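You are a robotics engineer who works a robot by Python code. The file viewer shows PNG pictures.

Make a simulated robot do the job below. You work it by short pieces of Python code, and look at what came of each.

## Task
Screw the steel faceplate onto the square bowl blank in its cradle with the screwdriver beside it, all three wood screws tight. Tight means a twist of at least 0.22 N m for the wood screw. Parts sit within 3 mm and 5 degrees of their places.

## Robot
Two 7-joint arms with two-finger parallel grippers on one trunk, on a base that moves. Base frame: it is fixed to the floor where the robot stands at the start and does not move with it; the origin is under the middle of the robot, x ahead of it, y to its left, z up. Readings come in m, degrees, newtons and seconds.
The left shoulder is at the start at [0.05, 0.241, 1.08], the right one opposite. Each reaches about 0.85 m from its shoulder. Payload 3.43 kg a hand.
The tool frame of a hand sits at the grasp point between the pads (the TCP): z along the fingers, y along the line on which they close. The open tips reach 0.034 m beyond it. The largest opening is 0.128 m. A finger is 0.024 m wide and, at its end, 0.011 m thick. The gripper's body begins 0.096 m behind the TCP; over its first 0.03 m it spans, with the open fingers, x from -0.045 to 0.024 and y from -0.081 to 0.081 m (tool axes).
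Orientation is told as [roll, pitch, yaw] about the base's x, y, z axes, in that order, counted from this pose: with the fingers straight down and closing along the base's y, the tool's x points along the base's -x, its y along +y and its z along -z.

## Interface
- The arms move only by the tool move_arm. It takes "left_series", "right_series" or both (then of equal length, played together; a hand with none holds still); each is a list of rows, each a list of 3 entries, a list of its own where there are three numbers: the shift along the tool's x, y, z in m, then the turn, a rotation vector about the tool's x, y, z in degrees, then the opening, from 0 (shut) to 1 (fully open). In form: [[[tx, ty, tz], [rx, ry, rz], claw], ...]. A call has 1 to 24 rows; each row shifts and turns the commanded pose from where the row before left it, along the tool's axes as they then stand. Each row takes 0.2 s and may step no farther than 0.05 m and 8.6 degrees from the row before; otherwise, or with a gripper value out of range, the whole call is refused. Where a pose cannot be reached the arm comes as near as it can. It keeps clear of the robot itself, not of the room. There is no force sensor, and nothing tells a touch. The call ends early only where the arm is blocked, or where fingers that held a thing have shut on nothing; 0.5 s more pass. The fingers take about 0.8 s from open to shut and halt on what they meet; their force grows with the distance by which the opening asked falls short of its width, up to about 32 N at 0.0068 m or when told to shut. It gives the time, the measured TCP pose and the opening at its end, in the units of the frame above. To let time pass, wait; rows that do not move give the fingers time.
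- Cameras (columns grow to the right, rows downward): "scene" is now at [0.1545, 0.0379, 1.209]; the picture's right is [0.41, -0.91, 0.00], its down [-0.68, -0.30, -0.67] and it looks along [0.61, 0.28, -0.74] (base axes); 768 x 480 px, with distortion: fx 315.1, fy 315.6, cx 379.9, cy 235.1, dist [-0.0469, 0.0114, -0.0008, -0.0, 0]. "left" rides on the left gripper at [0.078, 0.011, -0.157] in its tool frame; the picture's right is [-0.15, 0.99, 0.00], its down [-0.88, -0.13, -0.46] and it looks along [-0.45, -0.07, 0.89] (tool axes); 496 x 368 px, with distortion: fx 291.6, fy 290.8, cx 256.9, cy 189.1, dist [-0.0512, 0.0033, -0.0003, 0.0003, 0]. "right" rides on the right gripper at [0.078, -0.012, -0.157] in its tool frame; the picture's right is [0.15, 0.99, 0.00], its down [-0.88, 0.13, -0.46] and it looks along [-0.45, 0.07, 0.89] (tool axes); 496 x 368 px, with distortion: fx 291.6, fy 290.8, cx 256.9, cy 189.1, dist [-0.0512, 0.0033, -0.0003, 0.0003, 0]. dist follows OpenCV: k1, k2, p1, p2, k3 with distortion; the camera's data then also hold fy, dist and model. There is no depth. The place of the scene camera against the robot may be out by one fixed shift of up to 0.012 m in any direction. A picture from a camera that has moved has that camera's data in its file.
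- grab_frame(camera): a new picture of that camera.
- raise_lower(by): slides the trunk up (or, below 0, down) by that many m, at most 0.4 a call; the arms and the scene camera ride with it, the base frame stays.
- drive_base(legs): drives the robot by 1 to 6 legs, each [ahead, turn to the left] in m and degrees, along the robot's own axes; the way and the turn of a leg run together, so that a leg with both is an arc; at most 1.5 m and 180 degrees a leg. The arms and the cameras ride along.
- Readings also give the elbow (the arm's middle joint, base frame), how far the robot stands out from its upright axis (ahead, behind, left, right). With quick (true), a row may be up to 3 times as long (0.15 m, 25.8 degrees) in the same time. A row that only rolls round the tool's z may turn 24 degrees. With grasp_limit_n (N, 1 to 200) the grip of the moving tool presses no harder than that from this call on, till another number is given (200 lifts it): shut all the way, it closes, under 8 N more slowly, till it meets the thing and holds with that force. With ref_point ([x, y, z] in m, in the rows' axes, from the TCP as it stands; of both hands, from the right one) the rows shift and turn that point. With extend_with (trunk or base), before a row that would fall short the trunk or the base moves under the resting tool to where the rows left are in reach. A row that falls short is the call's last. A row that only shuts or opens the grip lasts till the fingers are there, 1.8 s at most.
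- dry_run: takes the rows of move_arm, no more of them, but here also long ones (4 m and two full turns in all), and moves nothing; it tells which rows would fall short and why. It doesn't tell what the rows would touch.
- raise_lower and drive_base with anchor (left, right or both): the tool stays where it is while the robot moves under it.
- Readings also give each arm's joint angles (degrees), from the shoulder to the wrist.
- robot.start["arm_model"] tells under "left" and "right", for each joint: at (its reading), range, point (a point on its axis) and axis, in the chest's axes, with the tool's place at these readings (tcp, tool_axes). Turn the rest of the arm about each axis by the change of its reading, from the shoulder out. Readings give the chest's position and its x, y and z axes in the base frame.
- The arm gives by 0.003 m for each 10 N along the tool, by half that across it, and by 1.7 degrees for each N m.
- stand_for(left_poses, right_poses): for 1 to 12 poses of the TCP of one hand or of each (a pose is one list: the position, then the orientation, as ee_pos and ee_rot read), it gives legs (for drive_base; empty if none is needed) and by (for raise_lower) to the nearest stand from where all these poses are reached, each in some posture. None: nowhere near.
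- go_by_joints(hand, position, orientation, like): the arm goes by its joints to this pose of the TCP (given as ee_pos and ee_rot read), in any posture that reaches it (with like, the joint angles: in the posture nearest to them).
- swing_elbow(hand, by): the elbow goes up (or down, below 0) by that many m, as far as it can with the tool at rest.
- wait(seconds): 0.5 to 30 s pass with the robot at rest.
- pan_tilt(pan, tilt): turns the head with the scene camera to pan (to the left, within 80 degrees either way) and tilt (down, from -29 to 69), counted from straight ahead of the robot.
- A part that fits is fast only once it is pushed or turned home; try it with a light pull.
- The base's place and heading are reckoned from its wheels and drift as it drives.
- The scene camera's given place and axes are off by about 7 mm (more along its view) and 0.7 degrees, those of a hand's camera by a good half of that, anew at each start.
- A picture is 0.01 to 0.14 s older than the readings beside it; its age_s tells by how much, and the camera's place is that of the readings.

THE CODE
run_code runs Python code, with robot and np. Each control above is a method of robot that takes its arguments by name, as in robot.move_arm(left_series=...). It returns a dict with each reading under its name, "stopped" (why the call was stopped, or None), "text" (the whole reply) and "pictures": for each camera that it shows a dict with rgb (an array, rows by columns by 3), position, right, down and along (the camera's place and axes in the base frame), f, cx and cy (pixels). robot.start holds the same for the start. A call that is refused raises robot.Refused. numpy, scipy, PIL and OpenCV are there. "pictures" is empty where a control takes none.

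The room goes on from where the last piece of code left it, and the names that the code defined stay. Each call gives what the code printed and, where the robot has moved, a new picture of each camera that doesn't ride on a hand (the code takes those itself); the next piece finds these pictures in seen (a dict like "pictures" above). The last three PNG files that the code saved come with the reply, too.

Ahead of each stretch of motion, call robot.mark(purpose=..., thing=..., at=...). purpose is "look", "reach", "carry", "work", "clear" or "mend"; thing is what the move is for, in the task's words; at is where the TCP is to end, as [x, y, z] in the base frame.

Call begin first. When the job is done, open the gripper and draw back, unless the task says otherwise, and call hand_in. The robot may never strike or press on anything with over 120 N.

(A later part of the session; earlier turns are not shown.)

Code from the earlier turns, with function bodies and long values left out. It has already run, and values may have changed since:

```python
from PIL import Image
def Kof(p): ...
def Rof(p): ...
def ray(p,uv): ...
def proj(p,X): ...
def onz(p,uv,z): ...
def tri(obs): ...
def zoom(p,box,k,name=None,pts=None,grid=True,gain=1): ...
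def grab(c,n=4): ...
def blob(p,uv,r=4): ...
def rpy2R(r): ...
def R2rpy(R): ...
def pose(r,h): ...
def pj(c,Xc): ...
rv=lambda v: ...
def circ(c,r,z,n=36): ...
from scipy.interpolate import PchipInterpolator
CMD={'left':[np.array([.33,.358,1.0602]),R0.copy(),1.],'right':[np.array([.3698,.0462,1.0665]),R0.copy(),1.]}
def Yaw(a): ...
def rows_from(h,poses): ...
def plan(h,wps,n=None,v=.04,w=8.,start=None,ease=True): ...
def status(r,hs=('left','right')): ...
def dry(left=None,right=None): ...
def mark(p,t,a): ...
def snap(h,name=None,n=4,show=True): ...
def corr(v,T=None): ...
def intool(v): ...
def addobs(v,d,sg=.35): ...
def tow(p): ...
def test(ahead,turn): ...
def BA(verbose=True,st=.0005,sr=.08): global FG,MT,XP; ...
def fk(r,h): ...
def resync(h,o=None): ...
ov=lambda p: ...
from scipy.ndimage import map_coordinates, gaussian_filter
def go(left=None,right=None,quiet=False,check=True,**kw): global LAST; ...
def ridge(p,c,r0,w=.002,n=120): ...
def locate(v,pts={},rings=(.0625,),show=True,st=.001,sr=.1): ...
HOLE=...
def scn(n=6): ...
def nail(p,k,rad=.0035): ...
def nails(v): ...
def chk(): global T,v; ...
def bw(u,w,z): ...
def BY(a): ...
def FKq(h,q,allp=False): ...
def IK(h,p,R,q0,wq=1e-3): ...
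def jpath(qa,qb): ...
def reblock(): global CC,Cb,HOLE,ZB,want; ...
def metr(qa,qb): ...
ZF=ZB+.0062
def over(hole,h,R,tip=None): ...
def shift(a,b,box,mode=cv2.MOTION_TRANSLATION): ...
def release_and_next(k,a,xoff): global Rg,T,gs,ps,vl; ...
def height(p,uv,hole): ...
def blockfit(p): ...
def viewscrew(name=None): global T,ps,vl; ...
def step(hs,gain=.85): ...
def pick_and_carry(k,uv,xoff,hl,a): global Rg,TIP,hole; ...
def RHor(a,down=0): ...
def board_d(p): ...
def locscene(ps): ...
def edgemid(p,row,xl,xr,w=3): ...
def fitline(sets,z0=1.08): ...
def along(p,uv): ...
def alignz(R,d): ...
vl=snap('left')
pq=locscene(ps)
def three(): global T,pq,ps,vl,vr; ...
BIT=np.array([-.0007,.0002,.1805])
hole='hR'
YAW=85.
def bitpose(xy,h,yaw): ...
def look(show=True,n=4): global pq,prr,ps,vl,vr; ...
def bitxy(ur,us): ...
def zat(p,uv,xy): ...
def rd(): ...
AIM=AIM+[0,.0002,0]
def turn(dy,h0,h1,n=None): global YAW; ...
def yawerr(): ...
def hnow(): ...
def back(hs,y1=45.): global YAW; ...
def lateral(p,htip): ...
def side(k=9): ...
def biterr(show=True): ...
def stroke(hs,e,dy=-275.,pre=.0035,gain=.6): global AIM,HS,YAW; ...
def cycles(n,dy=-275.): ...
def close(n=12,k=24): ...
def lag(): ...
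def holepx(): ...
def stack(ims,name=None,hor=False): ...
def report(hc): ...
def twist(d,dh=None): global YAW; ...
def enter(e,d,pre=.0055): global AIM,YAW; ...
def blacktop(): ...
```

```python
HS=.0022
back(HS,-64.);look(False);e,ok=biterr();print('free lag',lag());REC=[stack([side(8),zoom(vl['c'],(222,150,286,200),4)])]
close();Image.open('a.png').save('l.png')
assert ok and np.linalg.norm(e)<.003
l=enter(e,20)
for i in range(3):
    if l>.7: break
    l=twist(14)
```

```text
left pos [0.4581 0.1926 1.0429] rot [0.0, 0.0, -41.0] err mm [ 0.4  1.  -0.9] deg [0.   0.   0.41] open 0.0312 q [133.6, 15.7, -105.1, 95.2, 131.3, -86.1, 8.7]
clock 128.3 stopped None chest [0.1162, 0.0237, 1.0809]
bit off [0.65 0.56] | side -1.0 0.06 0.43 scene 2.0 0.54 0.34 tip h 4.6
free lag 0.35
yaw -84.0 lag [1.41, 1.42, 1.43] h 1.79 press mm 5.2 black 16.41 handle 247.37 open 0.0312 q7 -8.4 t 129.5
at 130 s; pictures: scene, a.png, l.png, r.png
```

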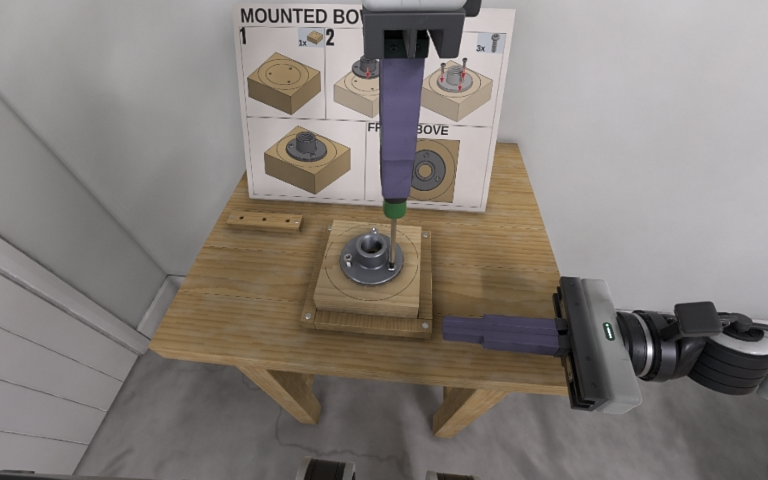

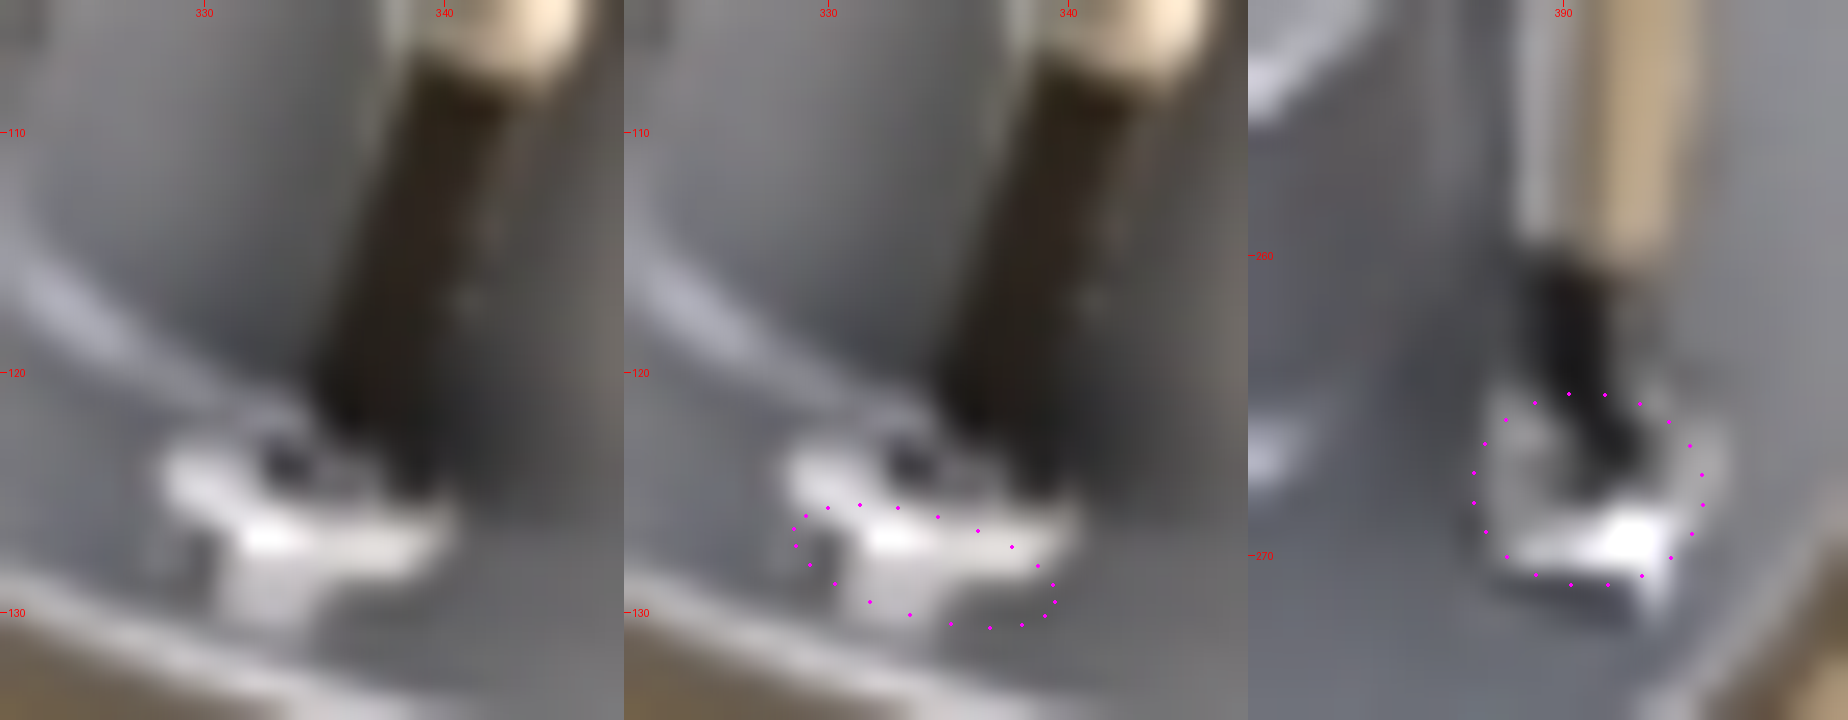

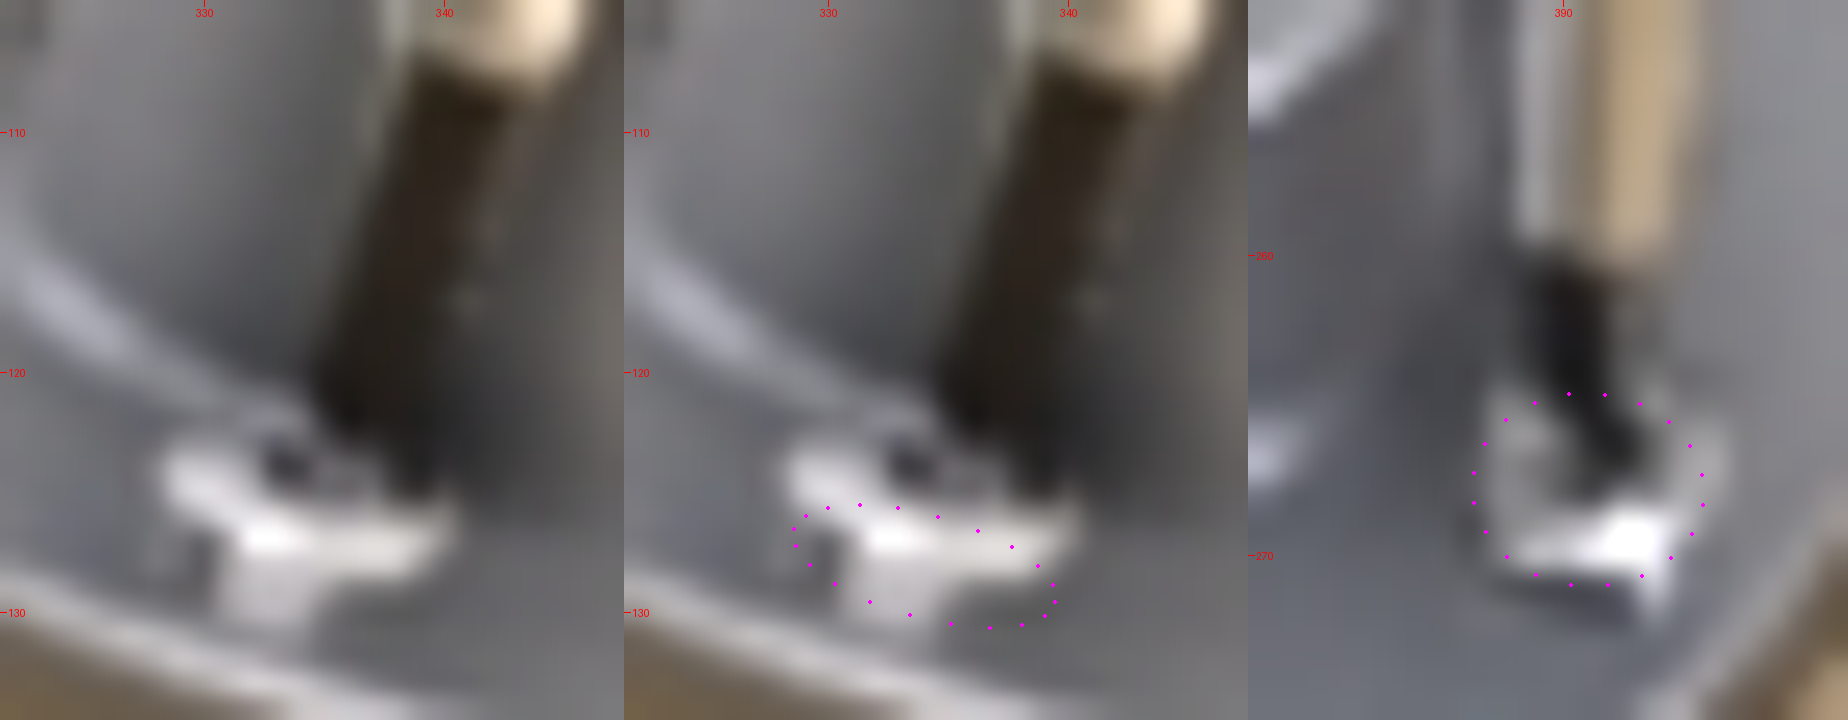

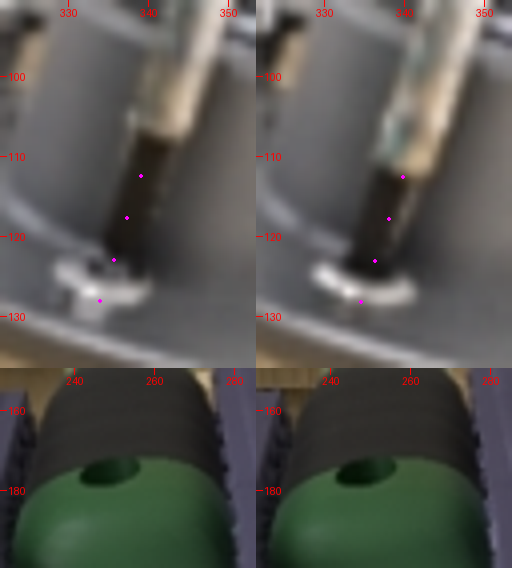

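```python
LAST=robot.wait(seconds=.5);report((CMD['left'][0]+CMD['left'][1]@BIT)[2]-ZF);print(yawerr())
zoom(pq,(295,210,440,340),8,'a.png',ov(pq))
```

```text
yaw -84.0 lag [1.41, 1.29, 1.33] h 1.64 press mm 5.1 black 16.53 handle 247.41 open 0.0312 q7 -8.5 t 130.0
{'ee': array([ 0.27, -0.08,  1.41]), 'camp': array([ 0.24, -0.12,  1.29]), 'fk': array([ 0.15, -0.1 ,  1.33])}
at 130 s; pictures: scene, r.png, a.png
```

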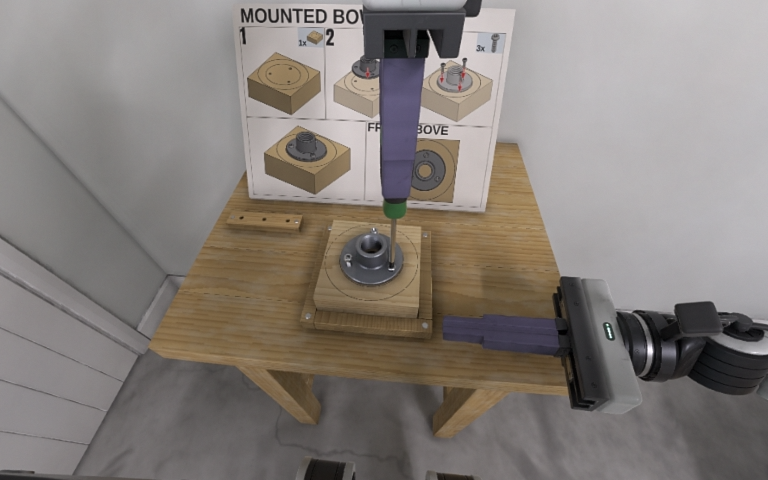

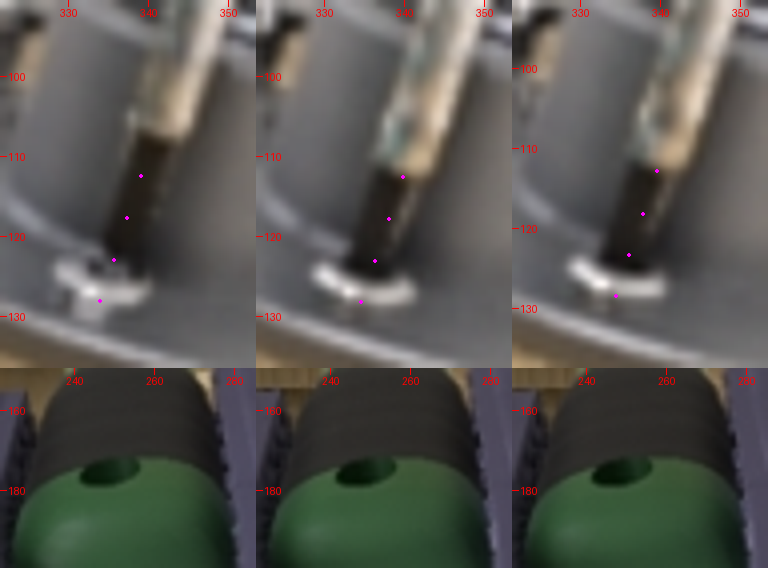

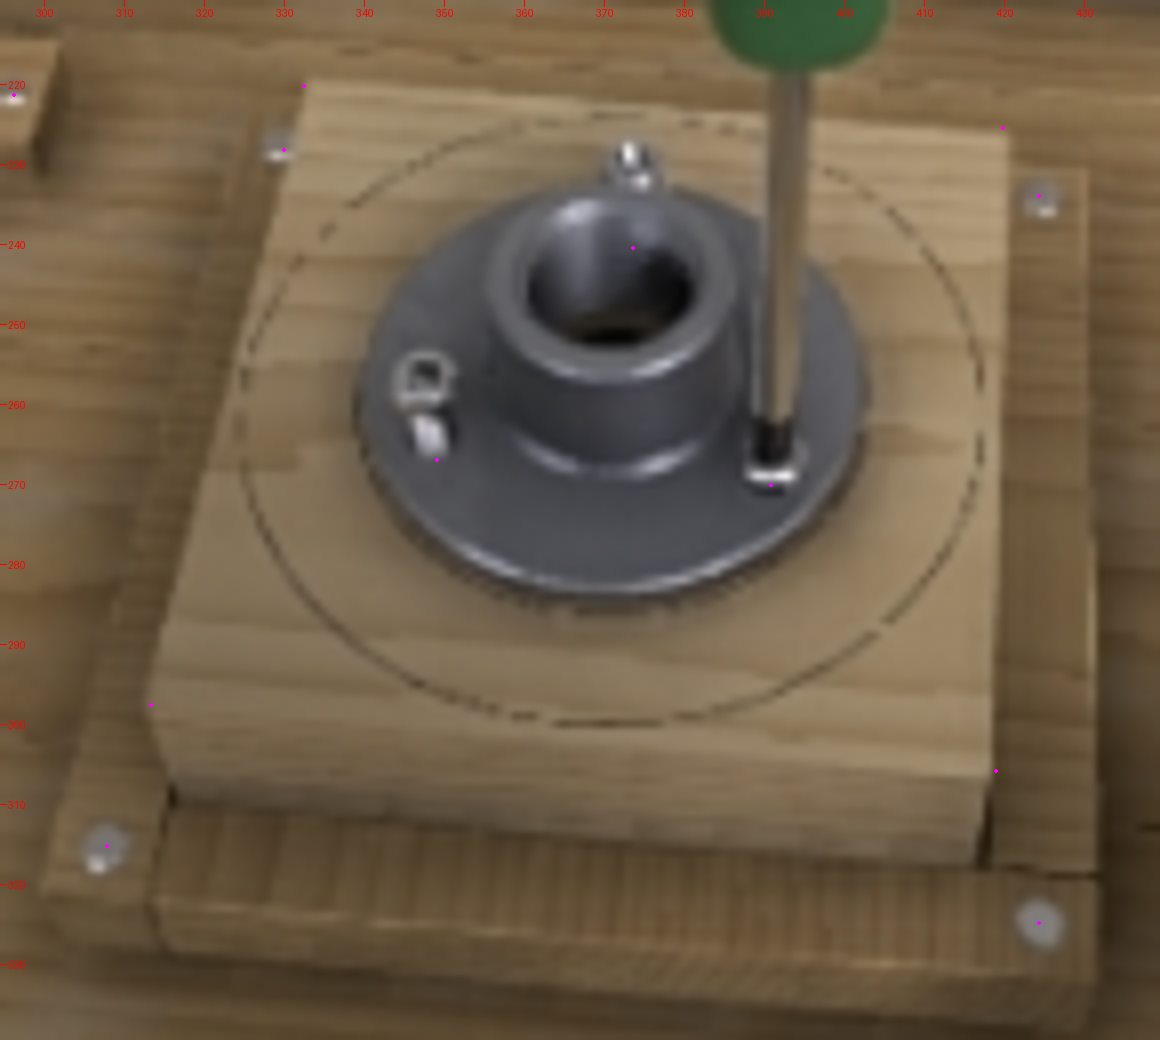

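```python
def nip(d):
    global YAW
    h0=(CMD['left'][0]+CMD['left'][1]@BIT)[2]-ZF;go(left=[bitpose(AIM,h0,YAW-d)],quiet=True);YAW-=d;return report(h0)
nip(.5)
```

```text
yaw -84.5 lag [1.71, 1.51, 1.55] h 2.02 press mm 5.5 black 16.51 handle 247.56 open 0.0312 q7 -8.7 t 130.4
at 130 s; pictures: scene, r.png
```

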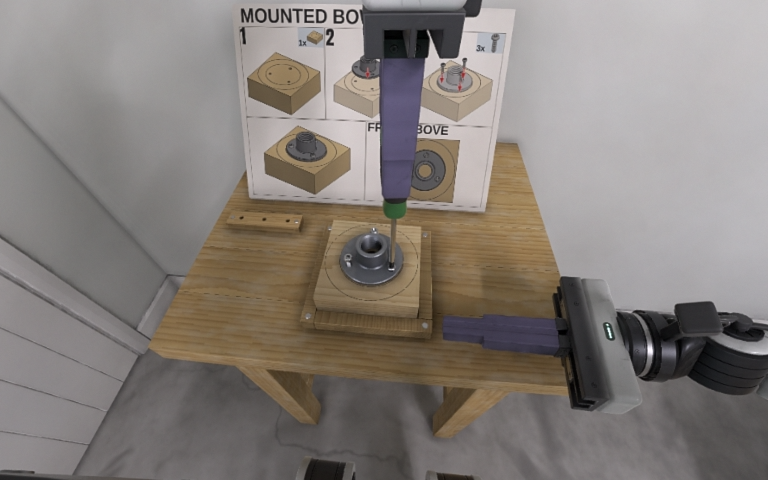

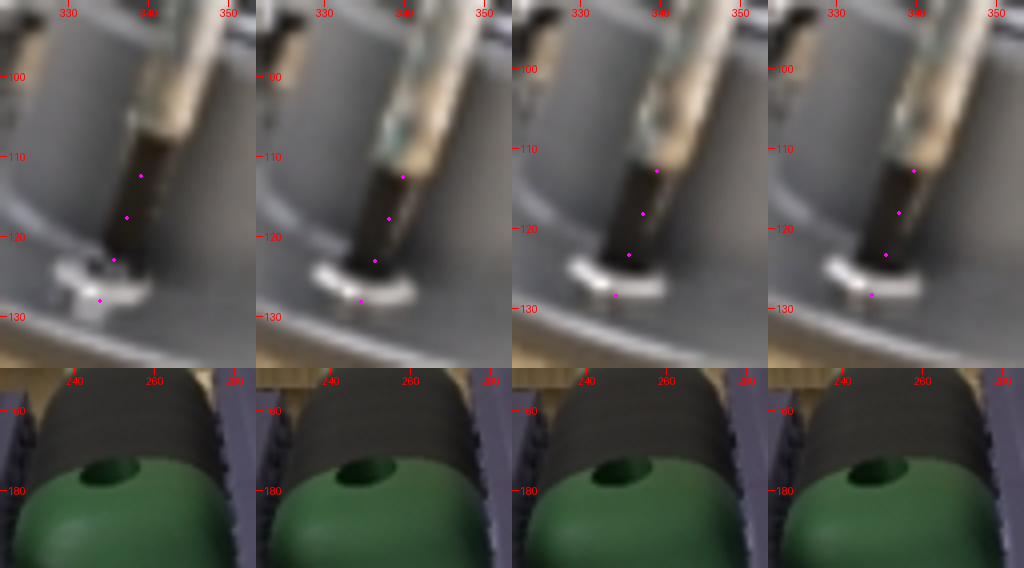

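```python
PITCH=.0026
def tonext(nh,y1=85.):
    global AIM,YAW,hole
    A0=AIM.copy();A1=HOLE[nh]+(AIM-HOLE[hole]);print((AIM-HOLE[hole])*1e3)
    mark('carry','screwdriver',bitpose(A1,.0205,y1)[0])
    go(left=[bitpose(A0,.004,YAW+1.5),bitpose(A0,.014,YAW+8)]+[bitpose(A0,.014+.018*(i+1)/k,YAW+8+(y1-48-YAW-8)*(i+1)/k) for k in[max(1,int(np.ceil(abs(y1-56-YAW)/23.5)))] for i in range(k)]
       +[bitpose(A0+(A1-A0)*f,h,y1-48+8*(i+1)) for i,(f,h) in enumerate([(.12,.035),(.4,.036),(.72,.035),(.95,.032),(1,.026),(1,.0205)])])
    AIM=A1;YAW=y1;hole=nh
    look();rd();return biterr()
e,ok=tonext('hL')
```

```text
[-0.1677 -0.6062  0.    ]
Traceback (most recent call last):
  File "code89", line 11, in <module>
    e,ok=tonext('hL')
         ~~~~~~^^^^^^
  File "code89", line 7, in tonext
    go(left=[bitpose(A0,.004,YAW+1.5),bitpose(A0,.014,YAW+8)]+[bitpose(A0,.014+.018*(i+1)/k,YAW+8+(y1-48-YAW-8)*(i+1)/k) for k in[max(1,int(np.ceil(abs(y1-56-YAW)/23.5)))] for i in range(k)]
    ~~^^^^^^^^^^^^^^^^^^^^^^^^^^^^^^^^^^^^^^^^^^^^^^^^^^^^^^^^^^^^^^^^^^^^^^^^^^^^^^^^^^^^^^^^^^^^^^^^^^^^^^^^^^^^^^^^^^^^^^^^^^^^^^^^^^^^^^^^^^^^^^^^^^^^^^^^^^^^^^^^^^^^^^^^^^^^^^^^^^^^^^^^
  File "code20", line 13, in go
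    r=robot.move_arm(**a,**kw)
Refused: row 3 steps farther than a row can; nothing moved
at 130 s; pictures: scene
```

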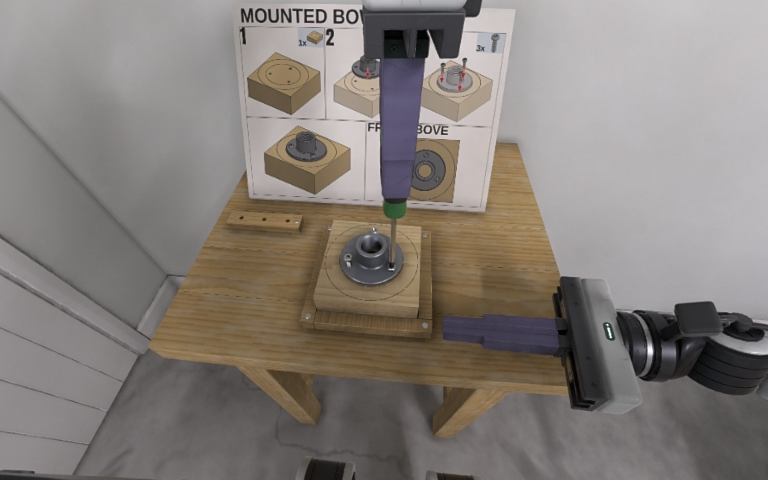

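```python
import inspect
def tonext(nh,y1=45.):
    global AIM,YAW,hole
    A0=AIM.copy();A1=HOLE[nh]+(AIM-HOLE[hole])
    mark('carry','screwdriver',bitpose(A1,.0210,y1)[0])
    P_=[bitpose(A0,.004,YAW+1.5),bitpose(A0,.012,YAW+7)]
    n=max(9,int(np.ceil(abs(y1-YAW-7)/8.45)))
    f=PchipInterpolator([0,.22,.5,.78,1],[[0,.012],[.05,.031],[.5,.036],[.95,.032],[1,.0210]])
    for i in range(n):
        s=(i+1)/n;a,h=f(s);P_.append(bitpose(A0+(A1-A0)*a,h,YAW+7+(y1-YAW-7)*s))
    go(left=P_)
    AIM=A1;YAW=y1;hole=nh
    look();rd();return biterr()
e,ok=tonext('hL');print(e,ok)
```

```text
left pos [0.437  0.2425 1.0581] rot [0.0, -0.1, 67.8] err mm [0.5 1.1 0.5] deg [ 0.09 -0.04  0.21] open 0.0312 q [143.5, 21.9, -115.7, 99.5, 137.9, -83.6, 108.3]
clock 134.2 stopped None chest [0.1169, 0.0237, 1.0813]
locate right [35] shift [-0.39 -1.56  0.    0.03  0.03  0.  ] T [0.426  0.0708 0.8552] [ -0.    79.93 -72.6 ] minus cmd [ 0.61 -0.07 -0.79] rms 0.37
{'ee': array([ 0.4,  0.8, 21.5]), 'camp': array([ 1.5, -0.7, 21.8]), 'fk': array([ 1.2, -0.4, 21.6]), 'cmd': array([-0.2, -0.6, 21. ])}
bit off [1.97 0.9 ] | side -2.25 -1.7 0.49 scene -0.25 -0.5 0.53 tip h 19.9
[0.002  0.0009] 2
at 134 s; pictures: scene, a.png
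```

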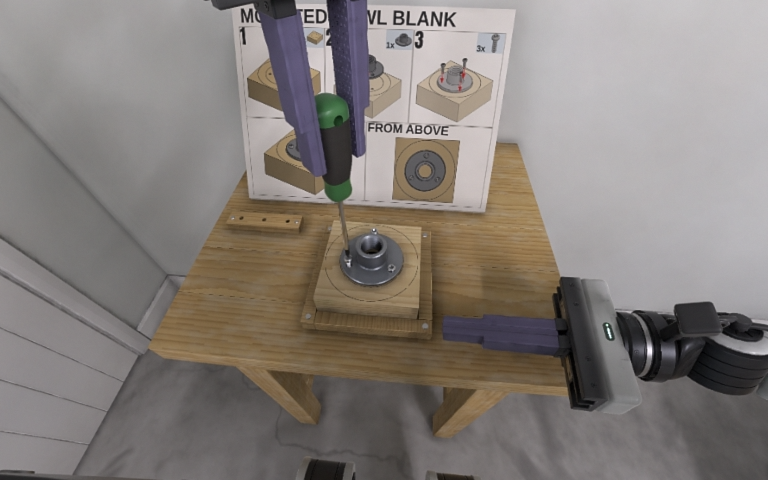

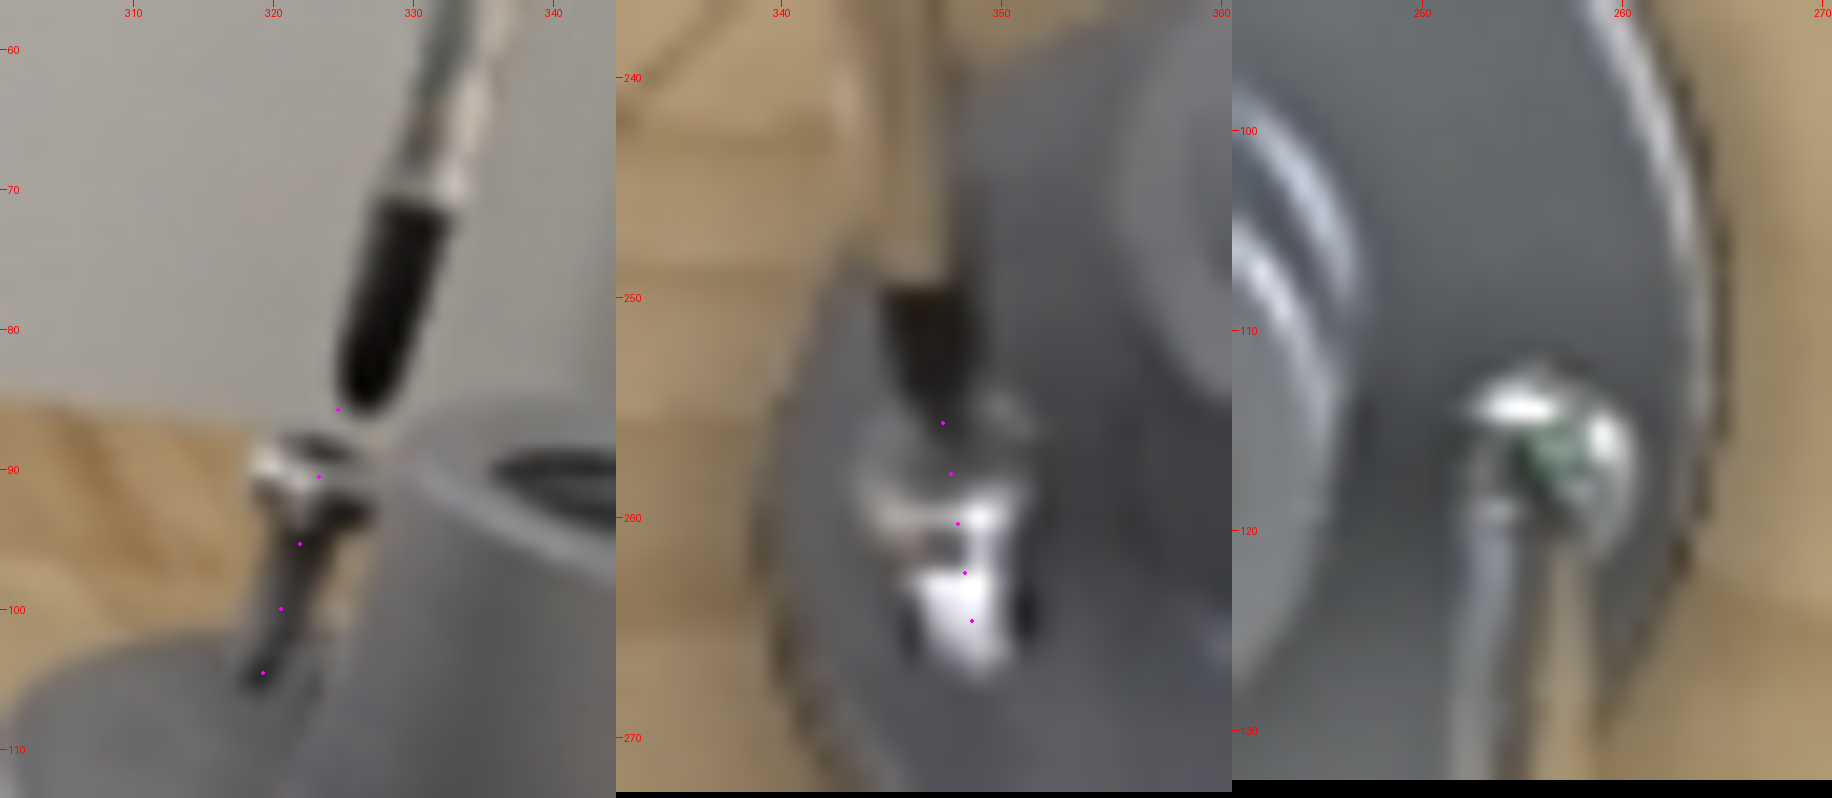

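```python
HS=.0155
AIM=AIM-np.r_[e,0]*.75
mark('work','wood screw',bitpose(AIM,.002,-130)[0])
go(left=[bitpose(AIM,HS+.004,YAW),bitpose(AIM,HS+.0005,YAW),bitpose(AIM,HS-.002,YAW)])
look();rd();print(hnow(),blacktop(),lag());biterr()
```

```text
left pos [0.4355 0.2414 1.0522] rot [-0.1, -0.2, 67.8] err mm [0.5 0.7 2.1] deg [ 0.15 -0.17  0.21] open 0.0312 q [143.3, 22.2, -115.9, 100.6, 137.4, -82.7, 108.9]
clock 134.9 stopped None chest [0.1159, 0.0241, 1.0806]
locate right [32] shift [-0.43 -1.31  0.12 -0.01  0.05  0.  ] T [0.4257 0.0706 0.8554] [ -0.    79.96 -72.59] minus cmd [ 0.23 -0.23 -0.63] rms 0.49
{'ee': array([-0.7, -0.1, 15.6]), 'camp': array([-1.2, -1.3, 16. ]), 'fk': array([-0.5,  0.4, 15.7]), 'cmd': array([-1.6, -1.3, 13.5])}
0.015755559910518135 30.35 0.23
bit off [0.46 0.48] | side -0.5 -0.56 0.49 scene 0.25 -0.05 0.41 tip h 14.1
at 135 s; pictures: scene, a.png
```

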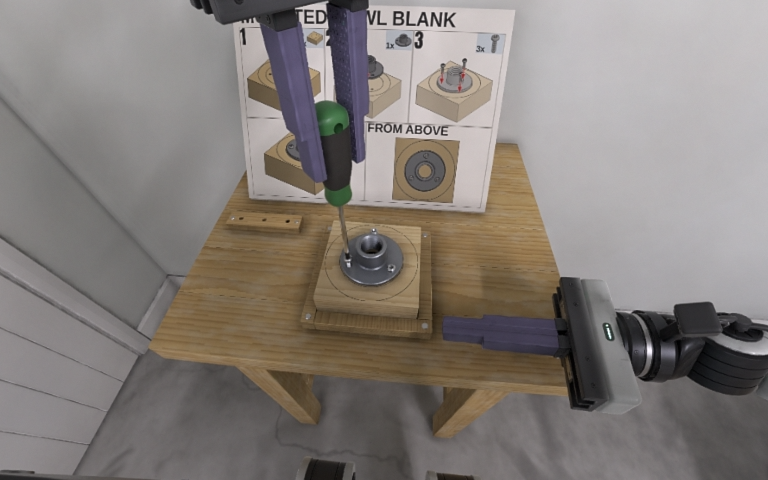

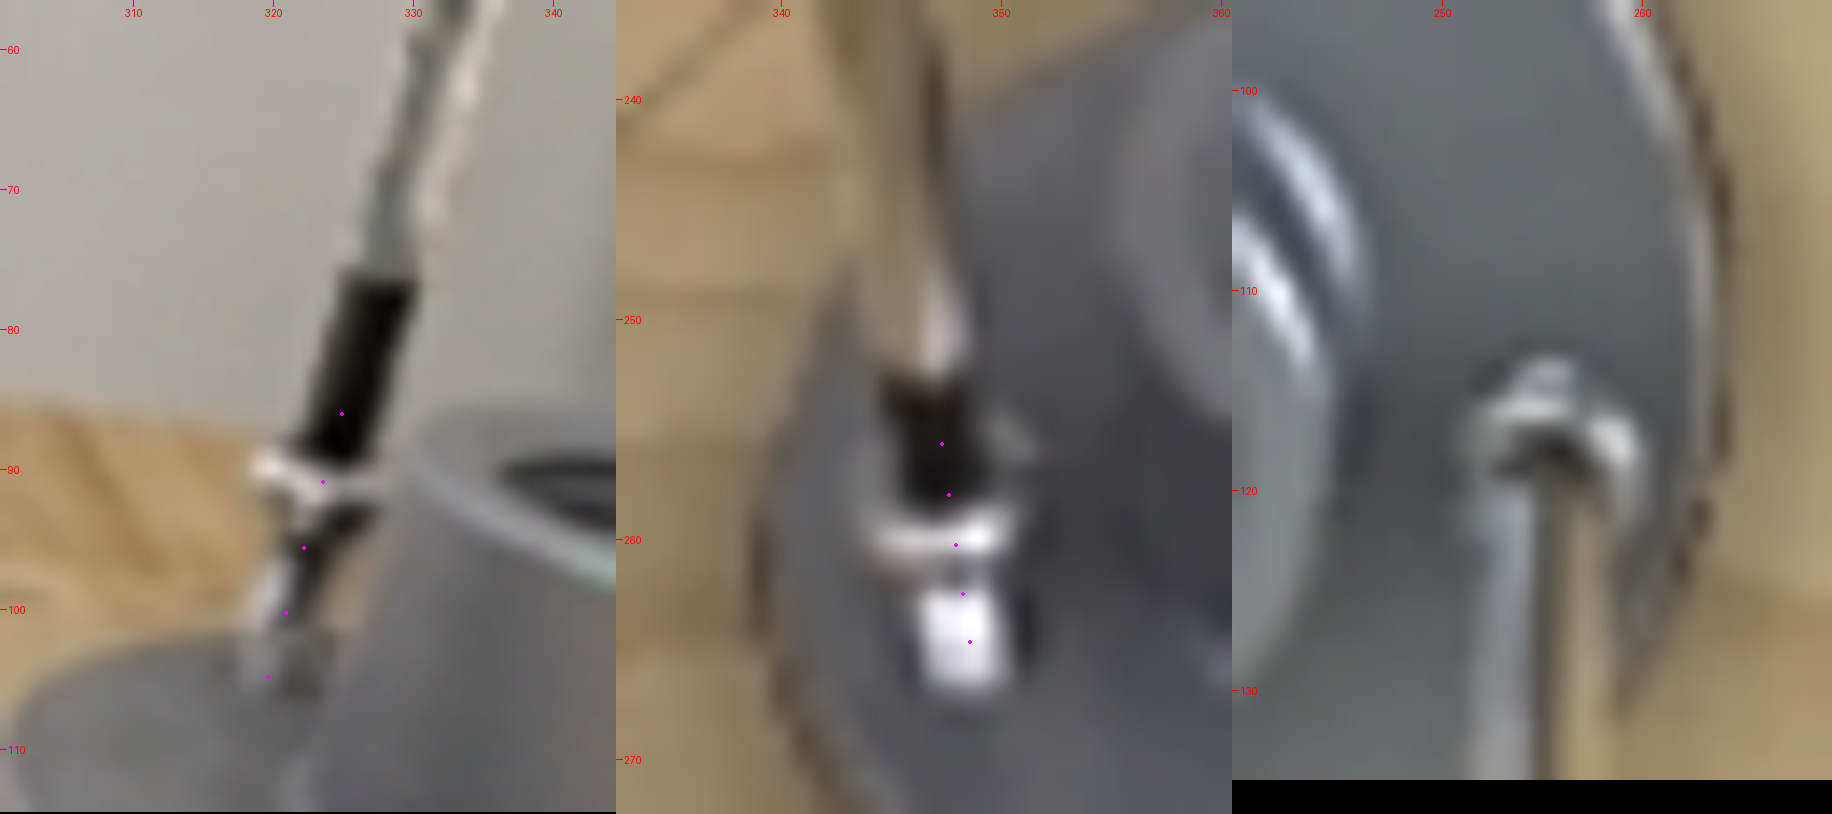

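```python
def run1(dy=-275.,pre=.0035):
    global YAW,HS,AIM
    n=int(np.ceil(abs(dy)/23.8));hs=HS;h0=(CMD['left'][0]+CMD['left'][1]@BIT)[2]-ZF
    P_=[bitpose(AIM,max(hs-pre+PITCH*dy/360*(i+1)/n,h0-.001*(i+1)),YAW+dy*(i+1)/n) for i in range(n)]
    go(left=P_);YAW+=dy
    look();h=hnow();print('advance mm',round((hs-h)*1e3,2),'h',round(h*1e3,2),'yaw lag',lag(),'black top',blacktop());HS=h
run1();rd();biterr()
```

```text
left pos [0.4361 0.2407 1.0512] rot [-0.4, 0.5, 153.9] err mm [ 0.3 -0.6  4.6] deg [ 0.13 -0.63  1.31] open 0.0312 q [112.9, 26.0, -78.8, 101.1, 114.7, -105.5, -147.9]
clock 137.8 stopped None chest [0.1159, 0.024, 1.0807]
locate right [37] shift [-0.78 -1.69  0.04  0.02  0.01  0.  ] T [0.4257 0.0703 0.8551] [  0.2   79.99 -72.38] minus cmd [ 0.27 -0.5  -0.92] rms 0.36
advance mm 1.37 h 14.13 yaw lag 1.35 black top 28.26
{'ee': array([ 0.6, -1.4, 14.6]), 'camp': array([ 1. , -1.7, 14.1]), 'fk': array([ 0.7, -0.7, 13.7]), 'cmd': array([-1.6, -1.3, 10. ])}
bit off [1.06 0.89] | side -1.25 -0.81 0.46 scene 0.0 0.25 0.41 tip h 12.4
at 138 s; pictures: scene, a.png
```

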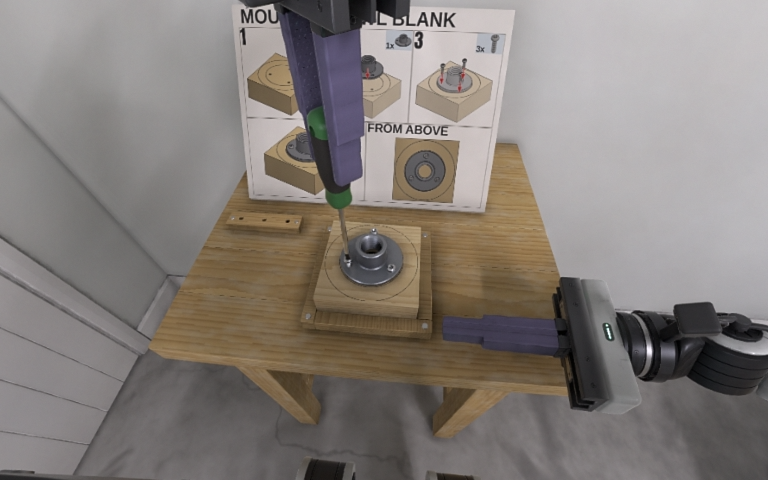

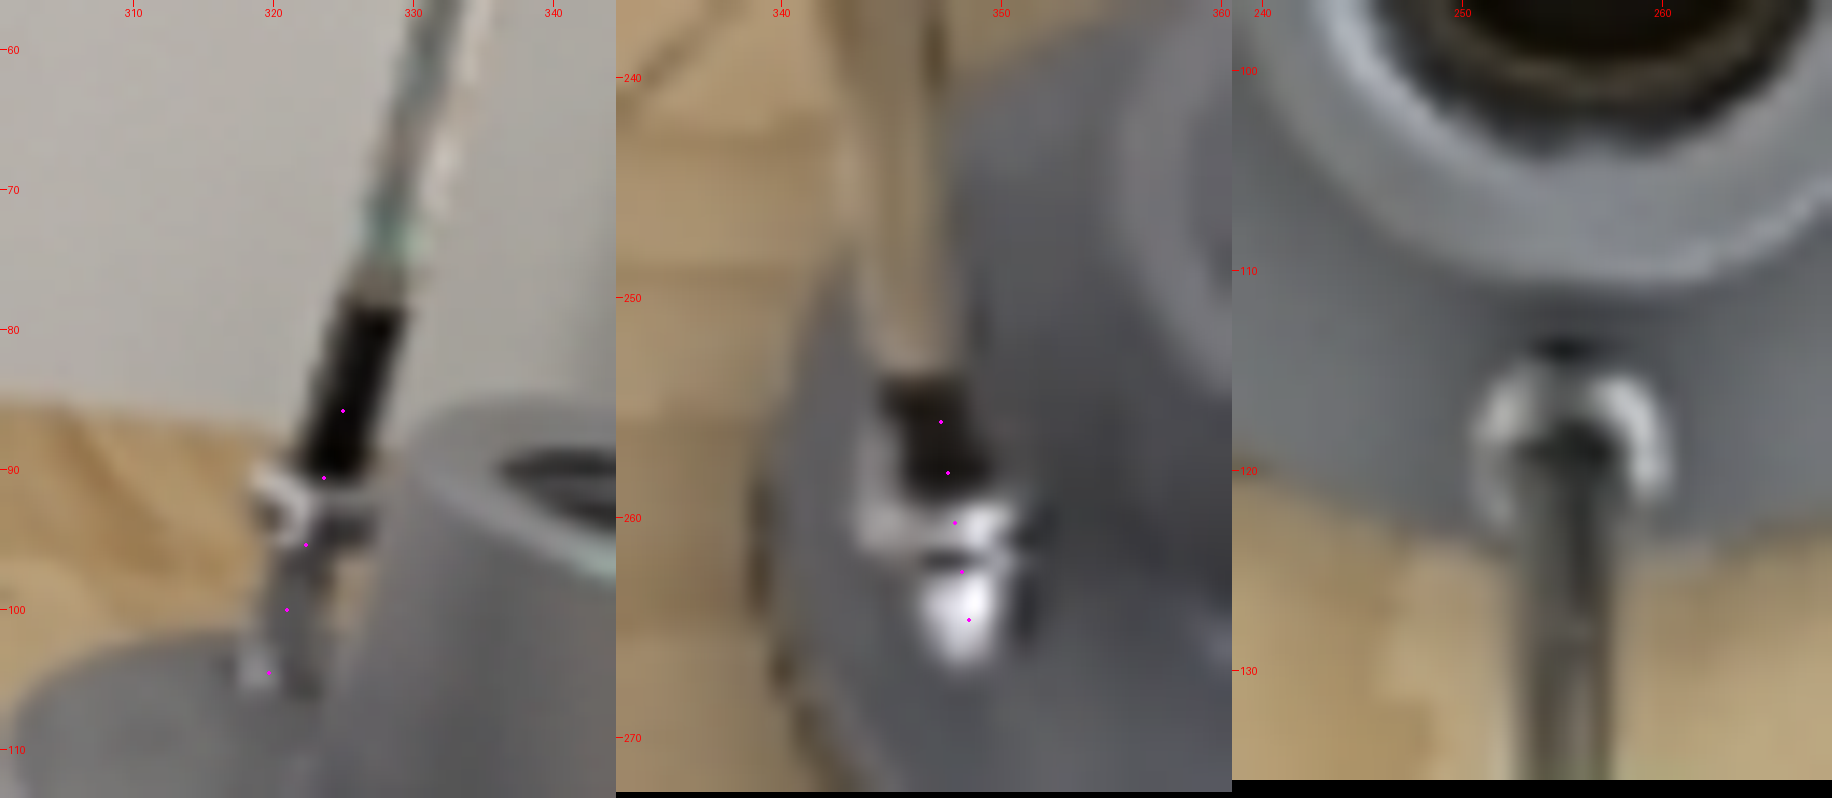

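```python
HS=.0137
cycles(3);print(AIM-HOLE[hole])
```

```text
left pos [0.4345 0.2408 1.0532] rot [0.1, 0.0, 67.7] err mm [-0.5  0.1 -2.1] deg [0.04 0.09 0.11] open 0.0312 q [145.2, 21.2, -117.9, 100.2, 139.5, -82.1, 107.5]
clock 141.1 stopped None chest [0.1168, 0.0245, 1.0798]
bit off [-0.84 -0.61] | side 0.75 1.15 0.47 scene 0.0 0.23 0.41 tip h 15.4
left pos [0.4367 0.2413 1.0487] rot [-0.2, 0.6, 154.1] err mm [ 0.4 -0.4  3.9] deg [-0.09 -0.63  1.51] open 0.0312 q [113.6, 26.3, -80.1, 101.3, 115.1, -104.4, -148.2]
clock 144.6 stopped None chest [0.1155, 0.0231, 1.0813]
advance mm 1.5 h 12.2 yaw lag 1.54 black top 26.19
left pos [0.435  0.2411 1.0526] rot [0.1, 0.0, 68.0] err mm [-0.5  0.  -1.2] deg [0.04 0.09 0.41] open 0.0312 q [144.7, 21.2, -117.5, 100.3, 139.0, -82.0, 108.0]
clock 147.9 stopped None chest [0.1158, 0.0236, 1.0802]
bit off [ 0.33 -0.68] | side -0.5 0.13 0.49 scene -0.5 -0.5 0.33 tip h 14.6
left pos [0.4363 0.242  1.0466] rot [-0.2, 0.7, 153.9] err mm [ 0.2 -0.1  3.3] deg [-0.14 -0.72  1.31] open 0.0312 q [113.4, 26.4, -80.0, 101.6, 114.9, -104.4, -148.3]
clock 151.5 stopped None chest [0.1154, 0.0234, 1.0806]
advance mm 2.21 h 9.99 yaw lag 1.3 black top 24.34
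left pos [0.4348 0.2425 1.0499] rot [0.2, 0.2, 67.9] err mm [-0.6  1.  -1.7] deg [-0.11  0.26  0.31] open 0.0312 q [145.4, 21.2, -118.8, 100.7, 139.6, -81.2, 107.1]
clock 154.6 stopped None chest [0.1156, 0.0236, 1.0798]
bit off [-1.38  0.87] | side 1.25 1.49 0.53 scene 3.5 1.63 0.26 tip h 11.7
left pos [0.4367 0.2427 1.045 ] rot [0.0, 0.6, 154.1] err mm [-0.3  1.2  3.9] deg [-0.27 -0.54  1.51] open 0.0312 q [114.0, 26.6, -81.4, 101.5, 115.5, -103.3, -148.8]
clock 158.0 stopped None chest [0.1155, 0.023, 1.0813]
advance mm 1.74 h 8.24 yaw lag 1.45 black top 22.43
locate right [33] shift [-1.   -1.53  0.25  0.01  0.02  0.  ] T [0.4253 0.0706 0.8555] [  0.32  79.94 -72.36] minus cmd [-0.09 -0.28 -0.51] rms 0.45
[-0.0005 -0.001   0.    ]
at 158 s; pictures: scene, r.png, a.png
```

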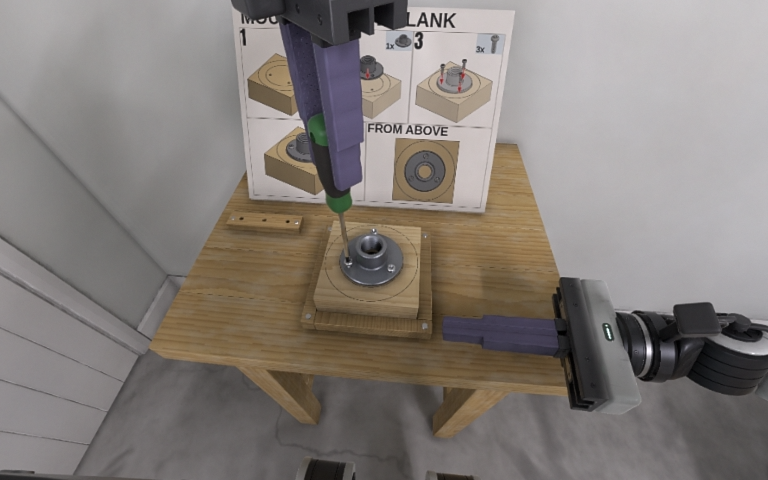

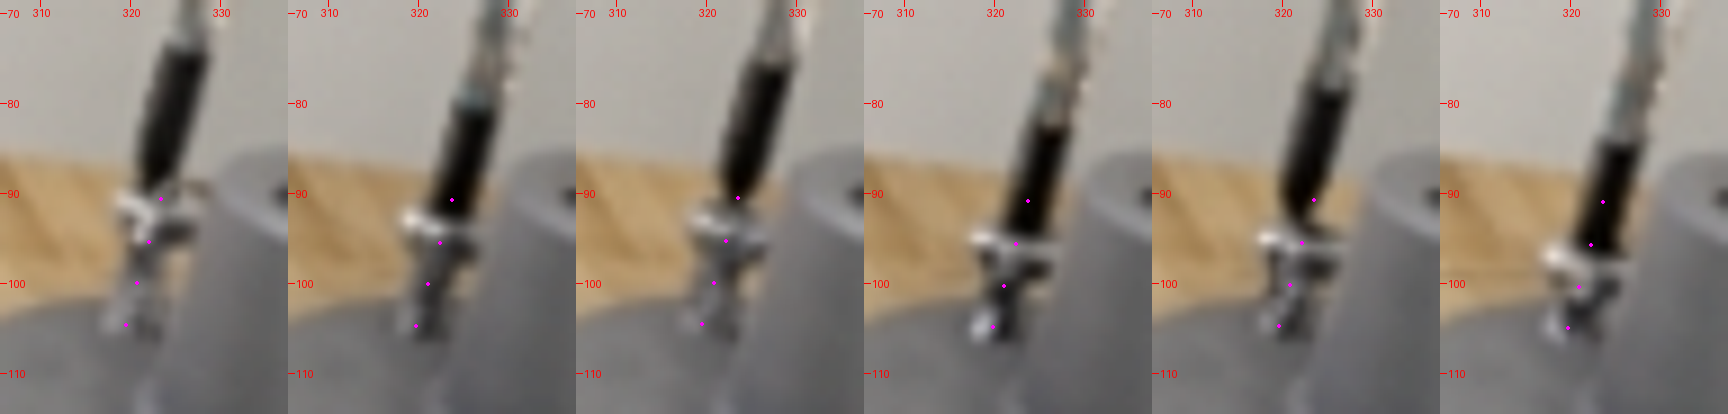

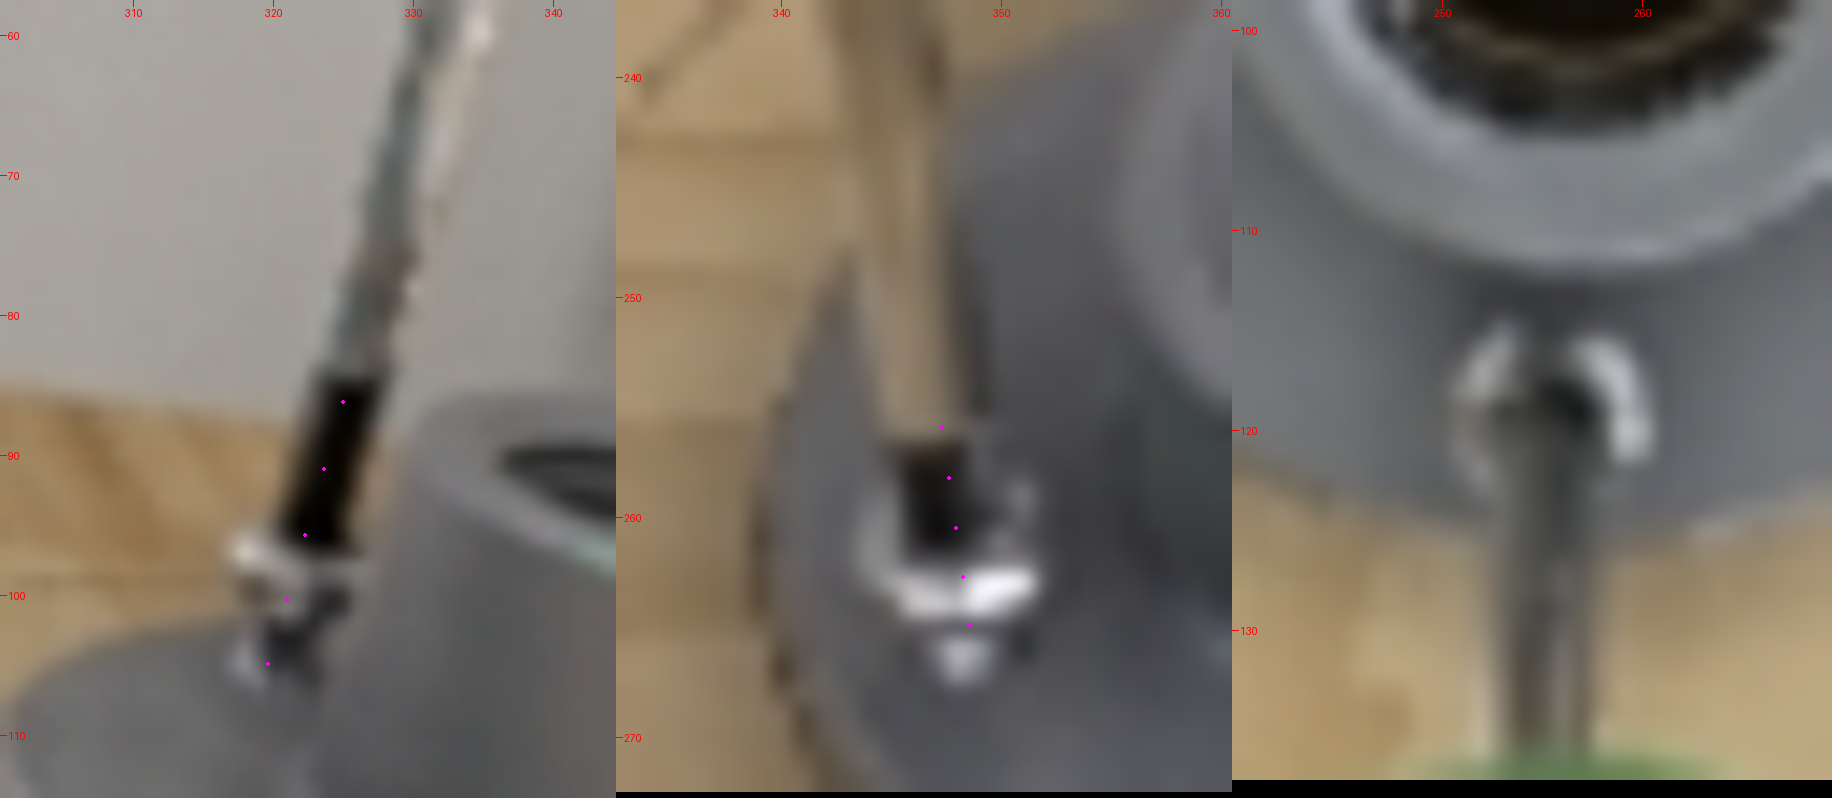

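```python
cycles(2);print(AIM-HOLE[hole]);bt=blacktop();print(bt,HS)
```

```text
left pos [0.4352 0.2399 1.0483] rot [0.2, -0.1, 68.2] err mm [-1.  -1.1 -1.5] deg [0.17 0.15 0.61] open 0.0312 q [144.1, 21.4, -117.5, 101.0, 138.3, -81.4, 108.7]
clock 161.3 stopped None chest [0.116, 0.0233, 1.0812]
bit off [ 0.03 -0.04] | side -0.25 0.41 0.54 scene 0.75 0.21 0.32 tip h 9.8
left pos [0.437  0.2416 1.0417] rot [0.0, 0.3, 154.1] err mm [0.  0.  2.4] deg [-0.13 -0.27  1.51] open 0.0312 q [113.2, 26.3, -80.7, 101.4, 114.9, -103.9, -148.3]
clock 164.8 stopped None chest [0.1153, 0.0229, 1.0818]
advance mm 1.98 h 6.26 yaw lag 1.56 black top 20.82
left pos [0.4368 0.24   1.0456] rot [0.4, 0.1, 67.9] err mm [ 0.6 -1.  -2.2] deg [0.06 0.41 0.31] open 0.0312 q [145.0, 20.7, -119.0, 100.8, 139.4, -80.6, 107.5]
clock 168.0 stopped None chest [0.1165, 0.0232, 1.0791]
bit off [-0.25 -0.29] | side 0.25 0.29 0.59 scene 0.0 -0.06 0.31 tip h 7.0
left pos [0.4368 0.2415 1.0406] rot [0.0, 0.5, 153.0] err mm [-0.3 -0.2  3.3] deg [-0.23 -0.44  0.41] open 0.0312 q [111.3, 26.3, -78.5, 102.2, 113.5, -105.1, -148.5]
clock 171.6 stopped None chest [0.1157, 0.0241, 1.0803]
advance mm 2.14 h 4.12 yaw lag 0.35 black top 18.44
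locate right [31] shift [-0.65 -1.7   0.17  0.   -0.    0.  ] T [0.4256 0.0704 0.8555] [  0.48  79.97 -72.06] minus cmd [ 0.14 -0.46 -0.5 ] rms 0.43
[-0.0004 -0.0008  0.    ]
18.43 0.004121286829615767
at 172 s; pictures: scene, r.png, a.png
```

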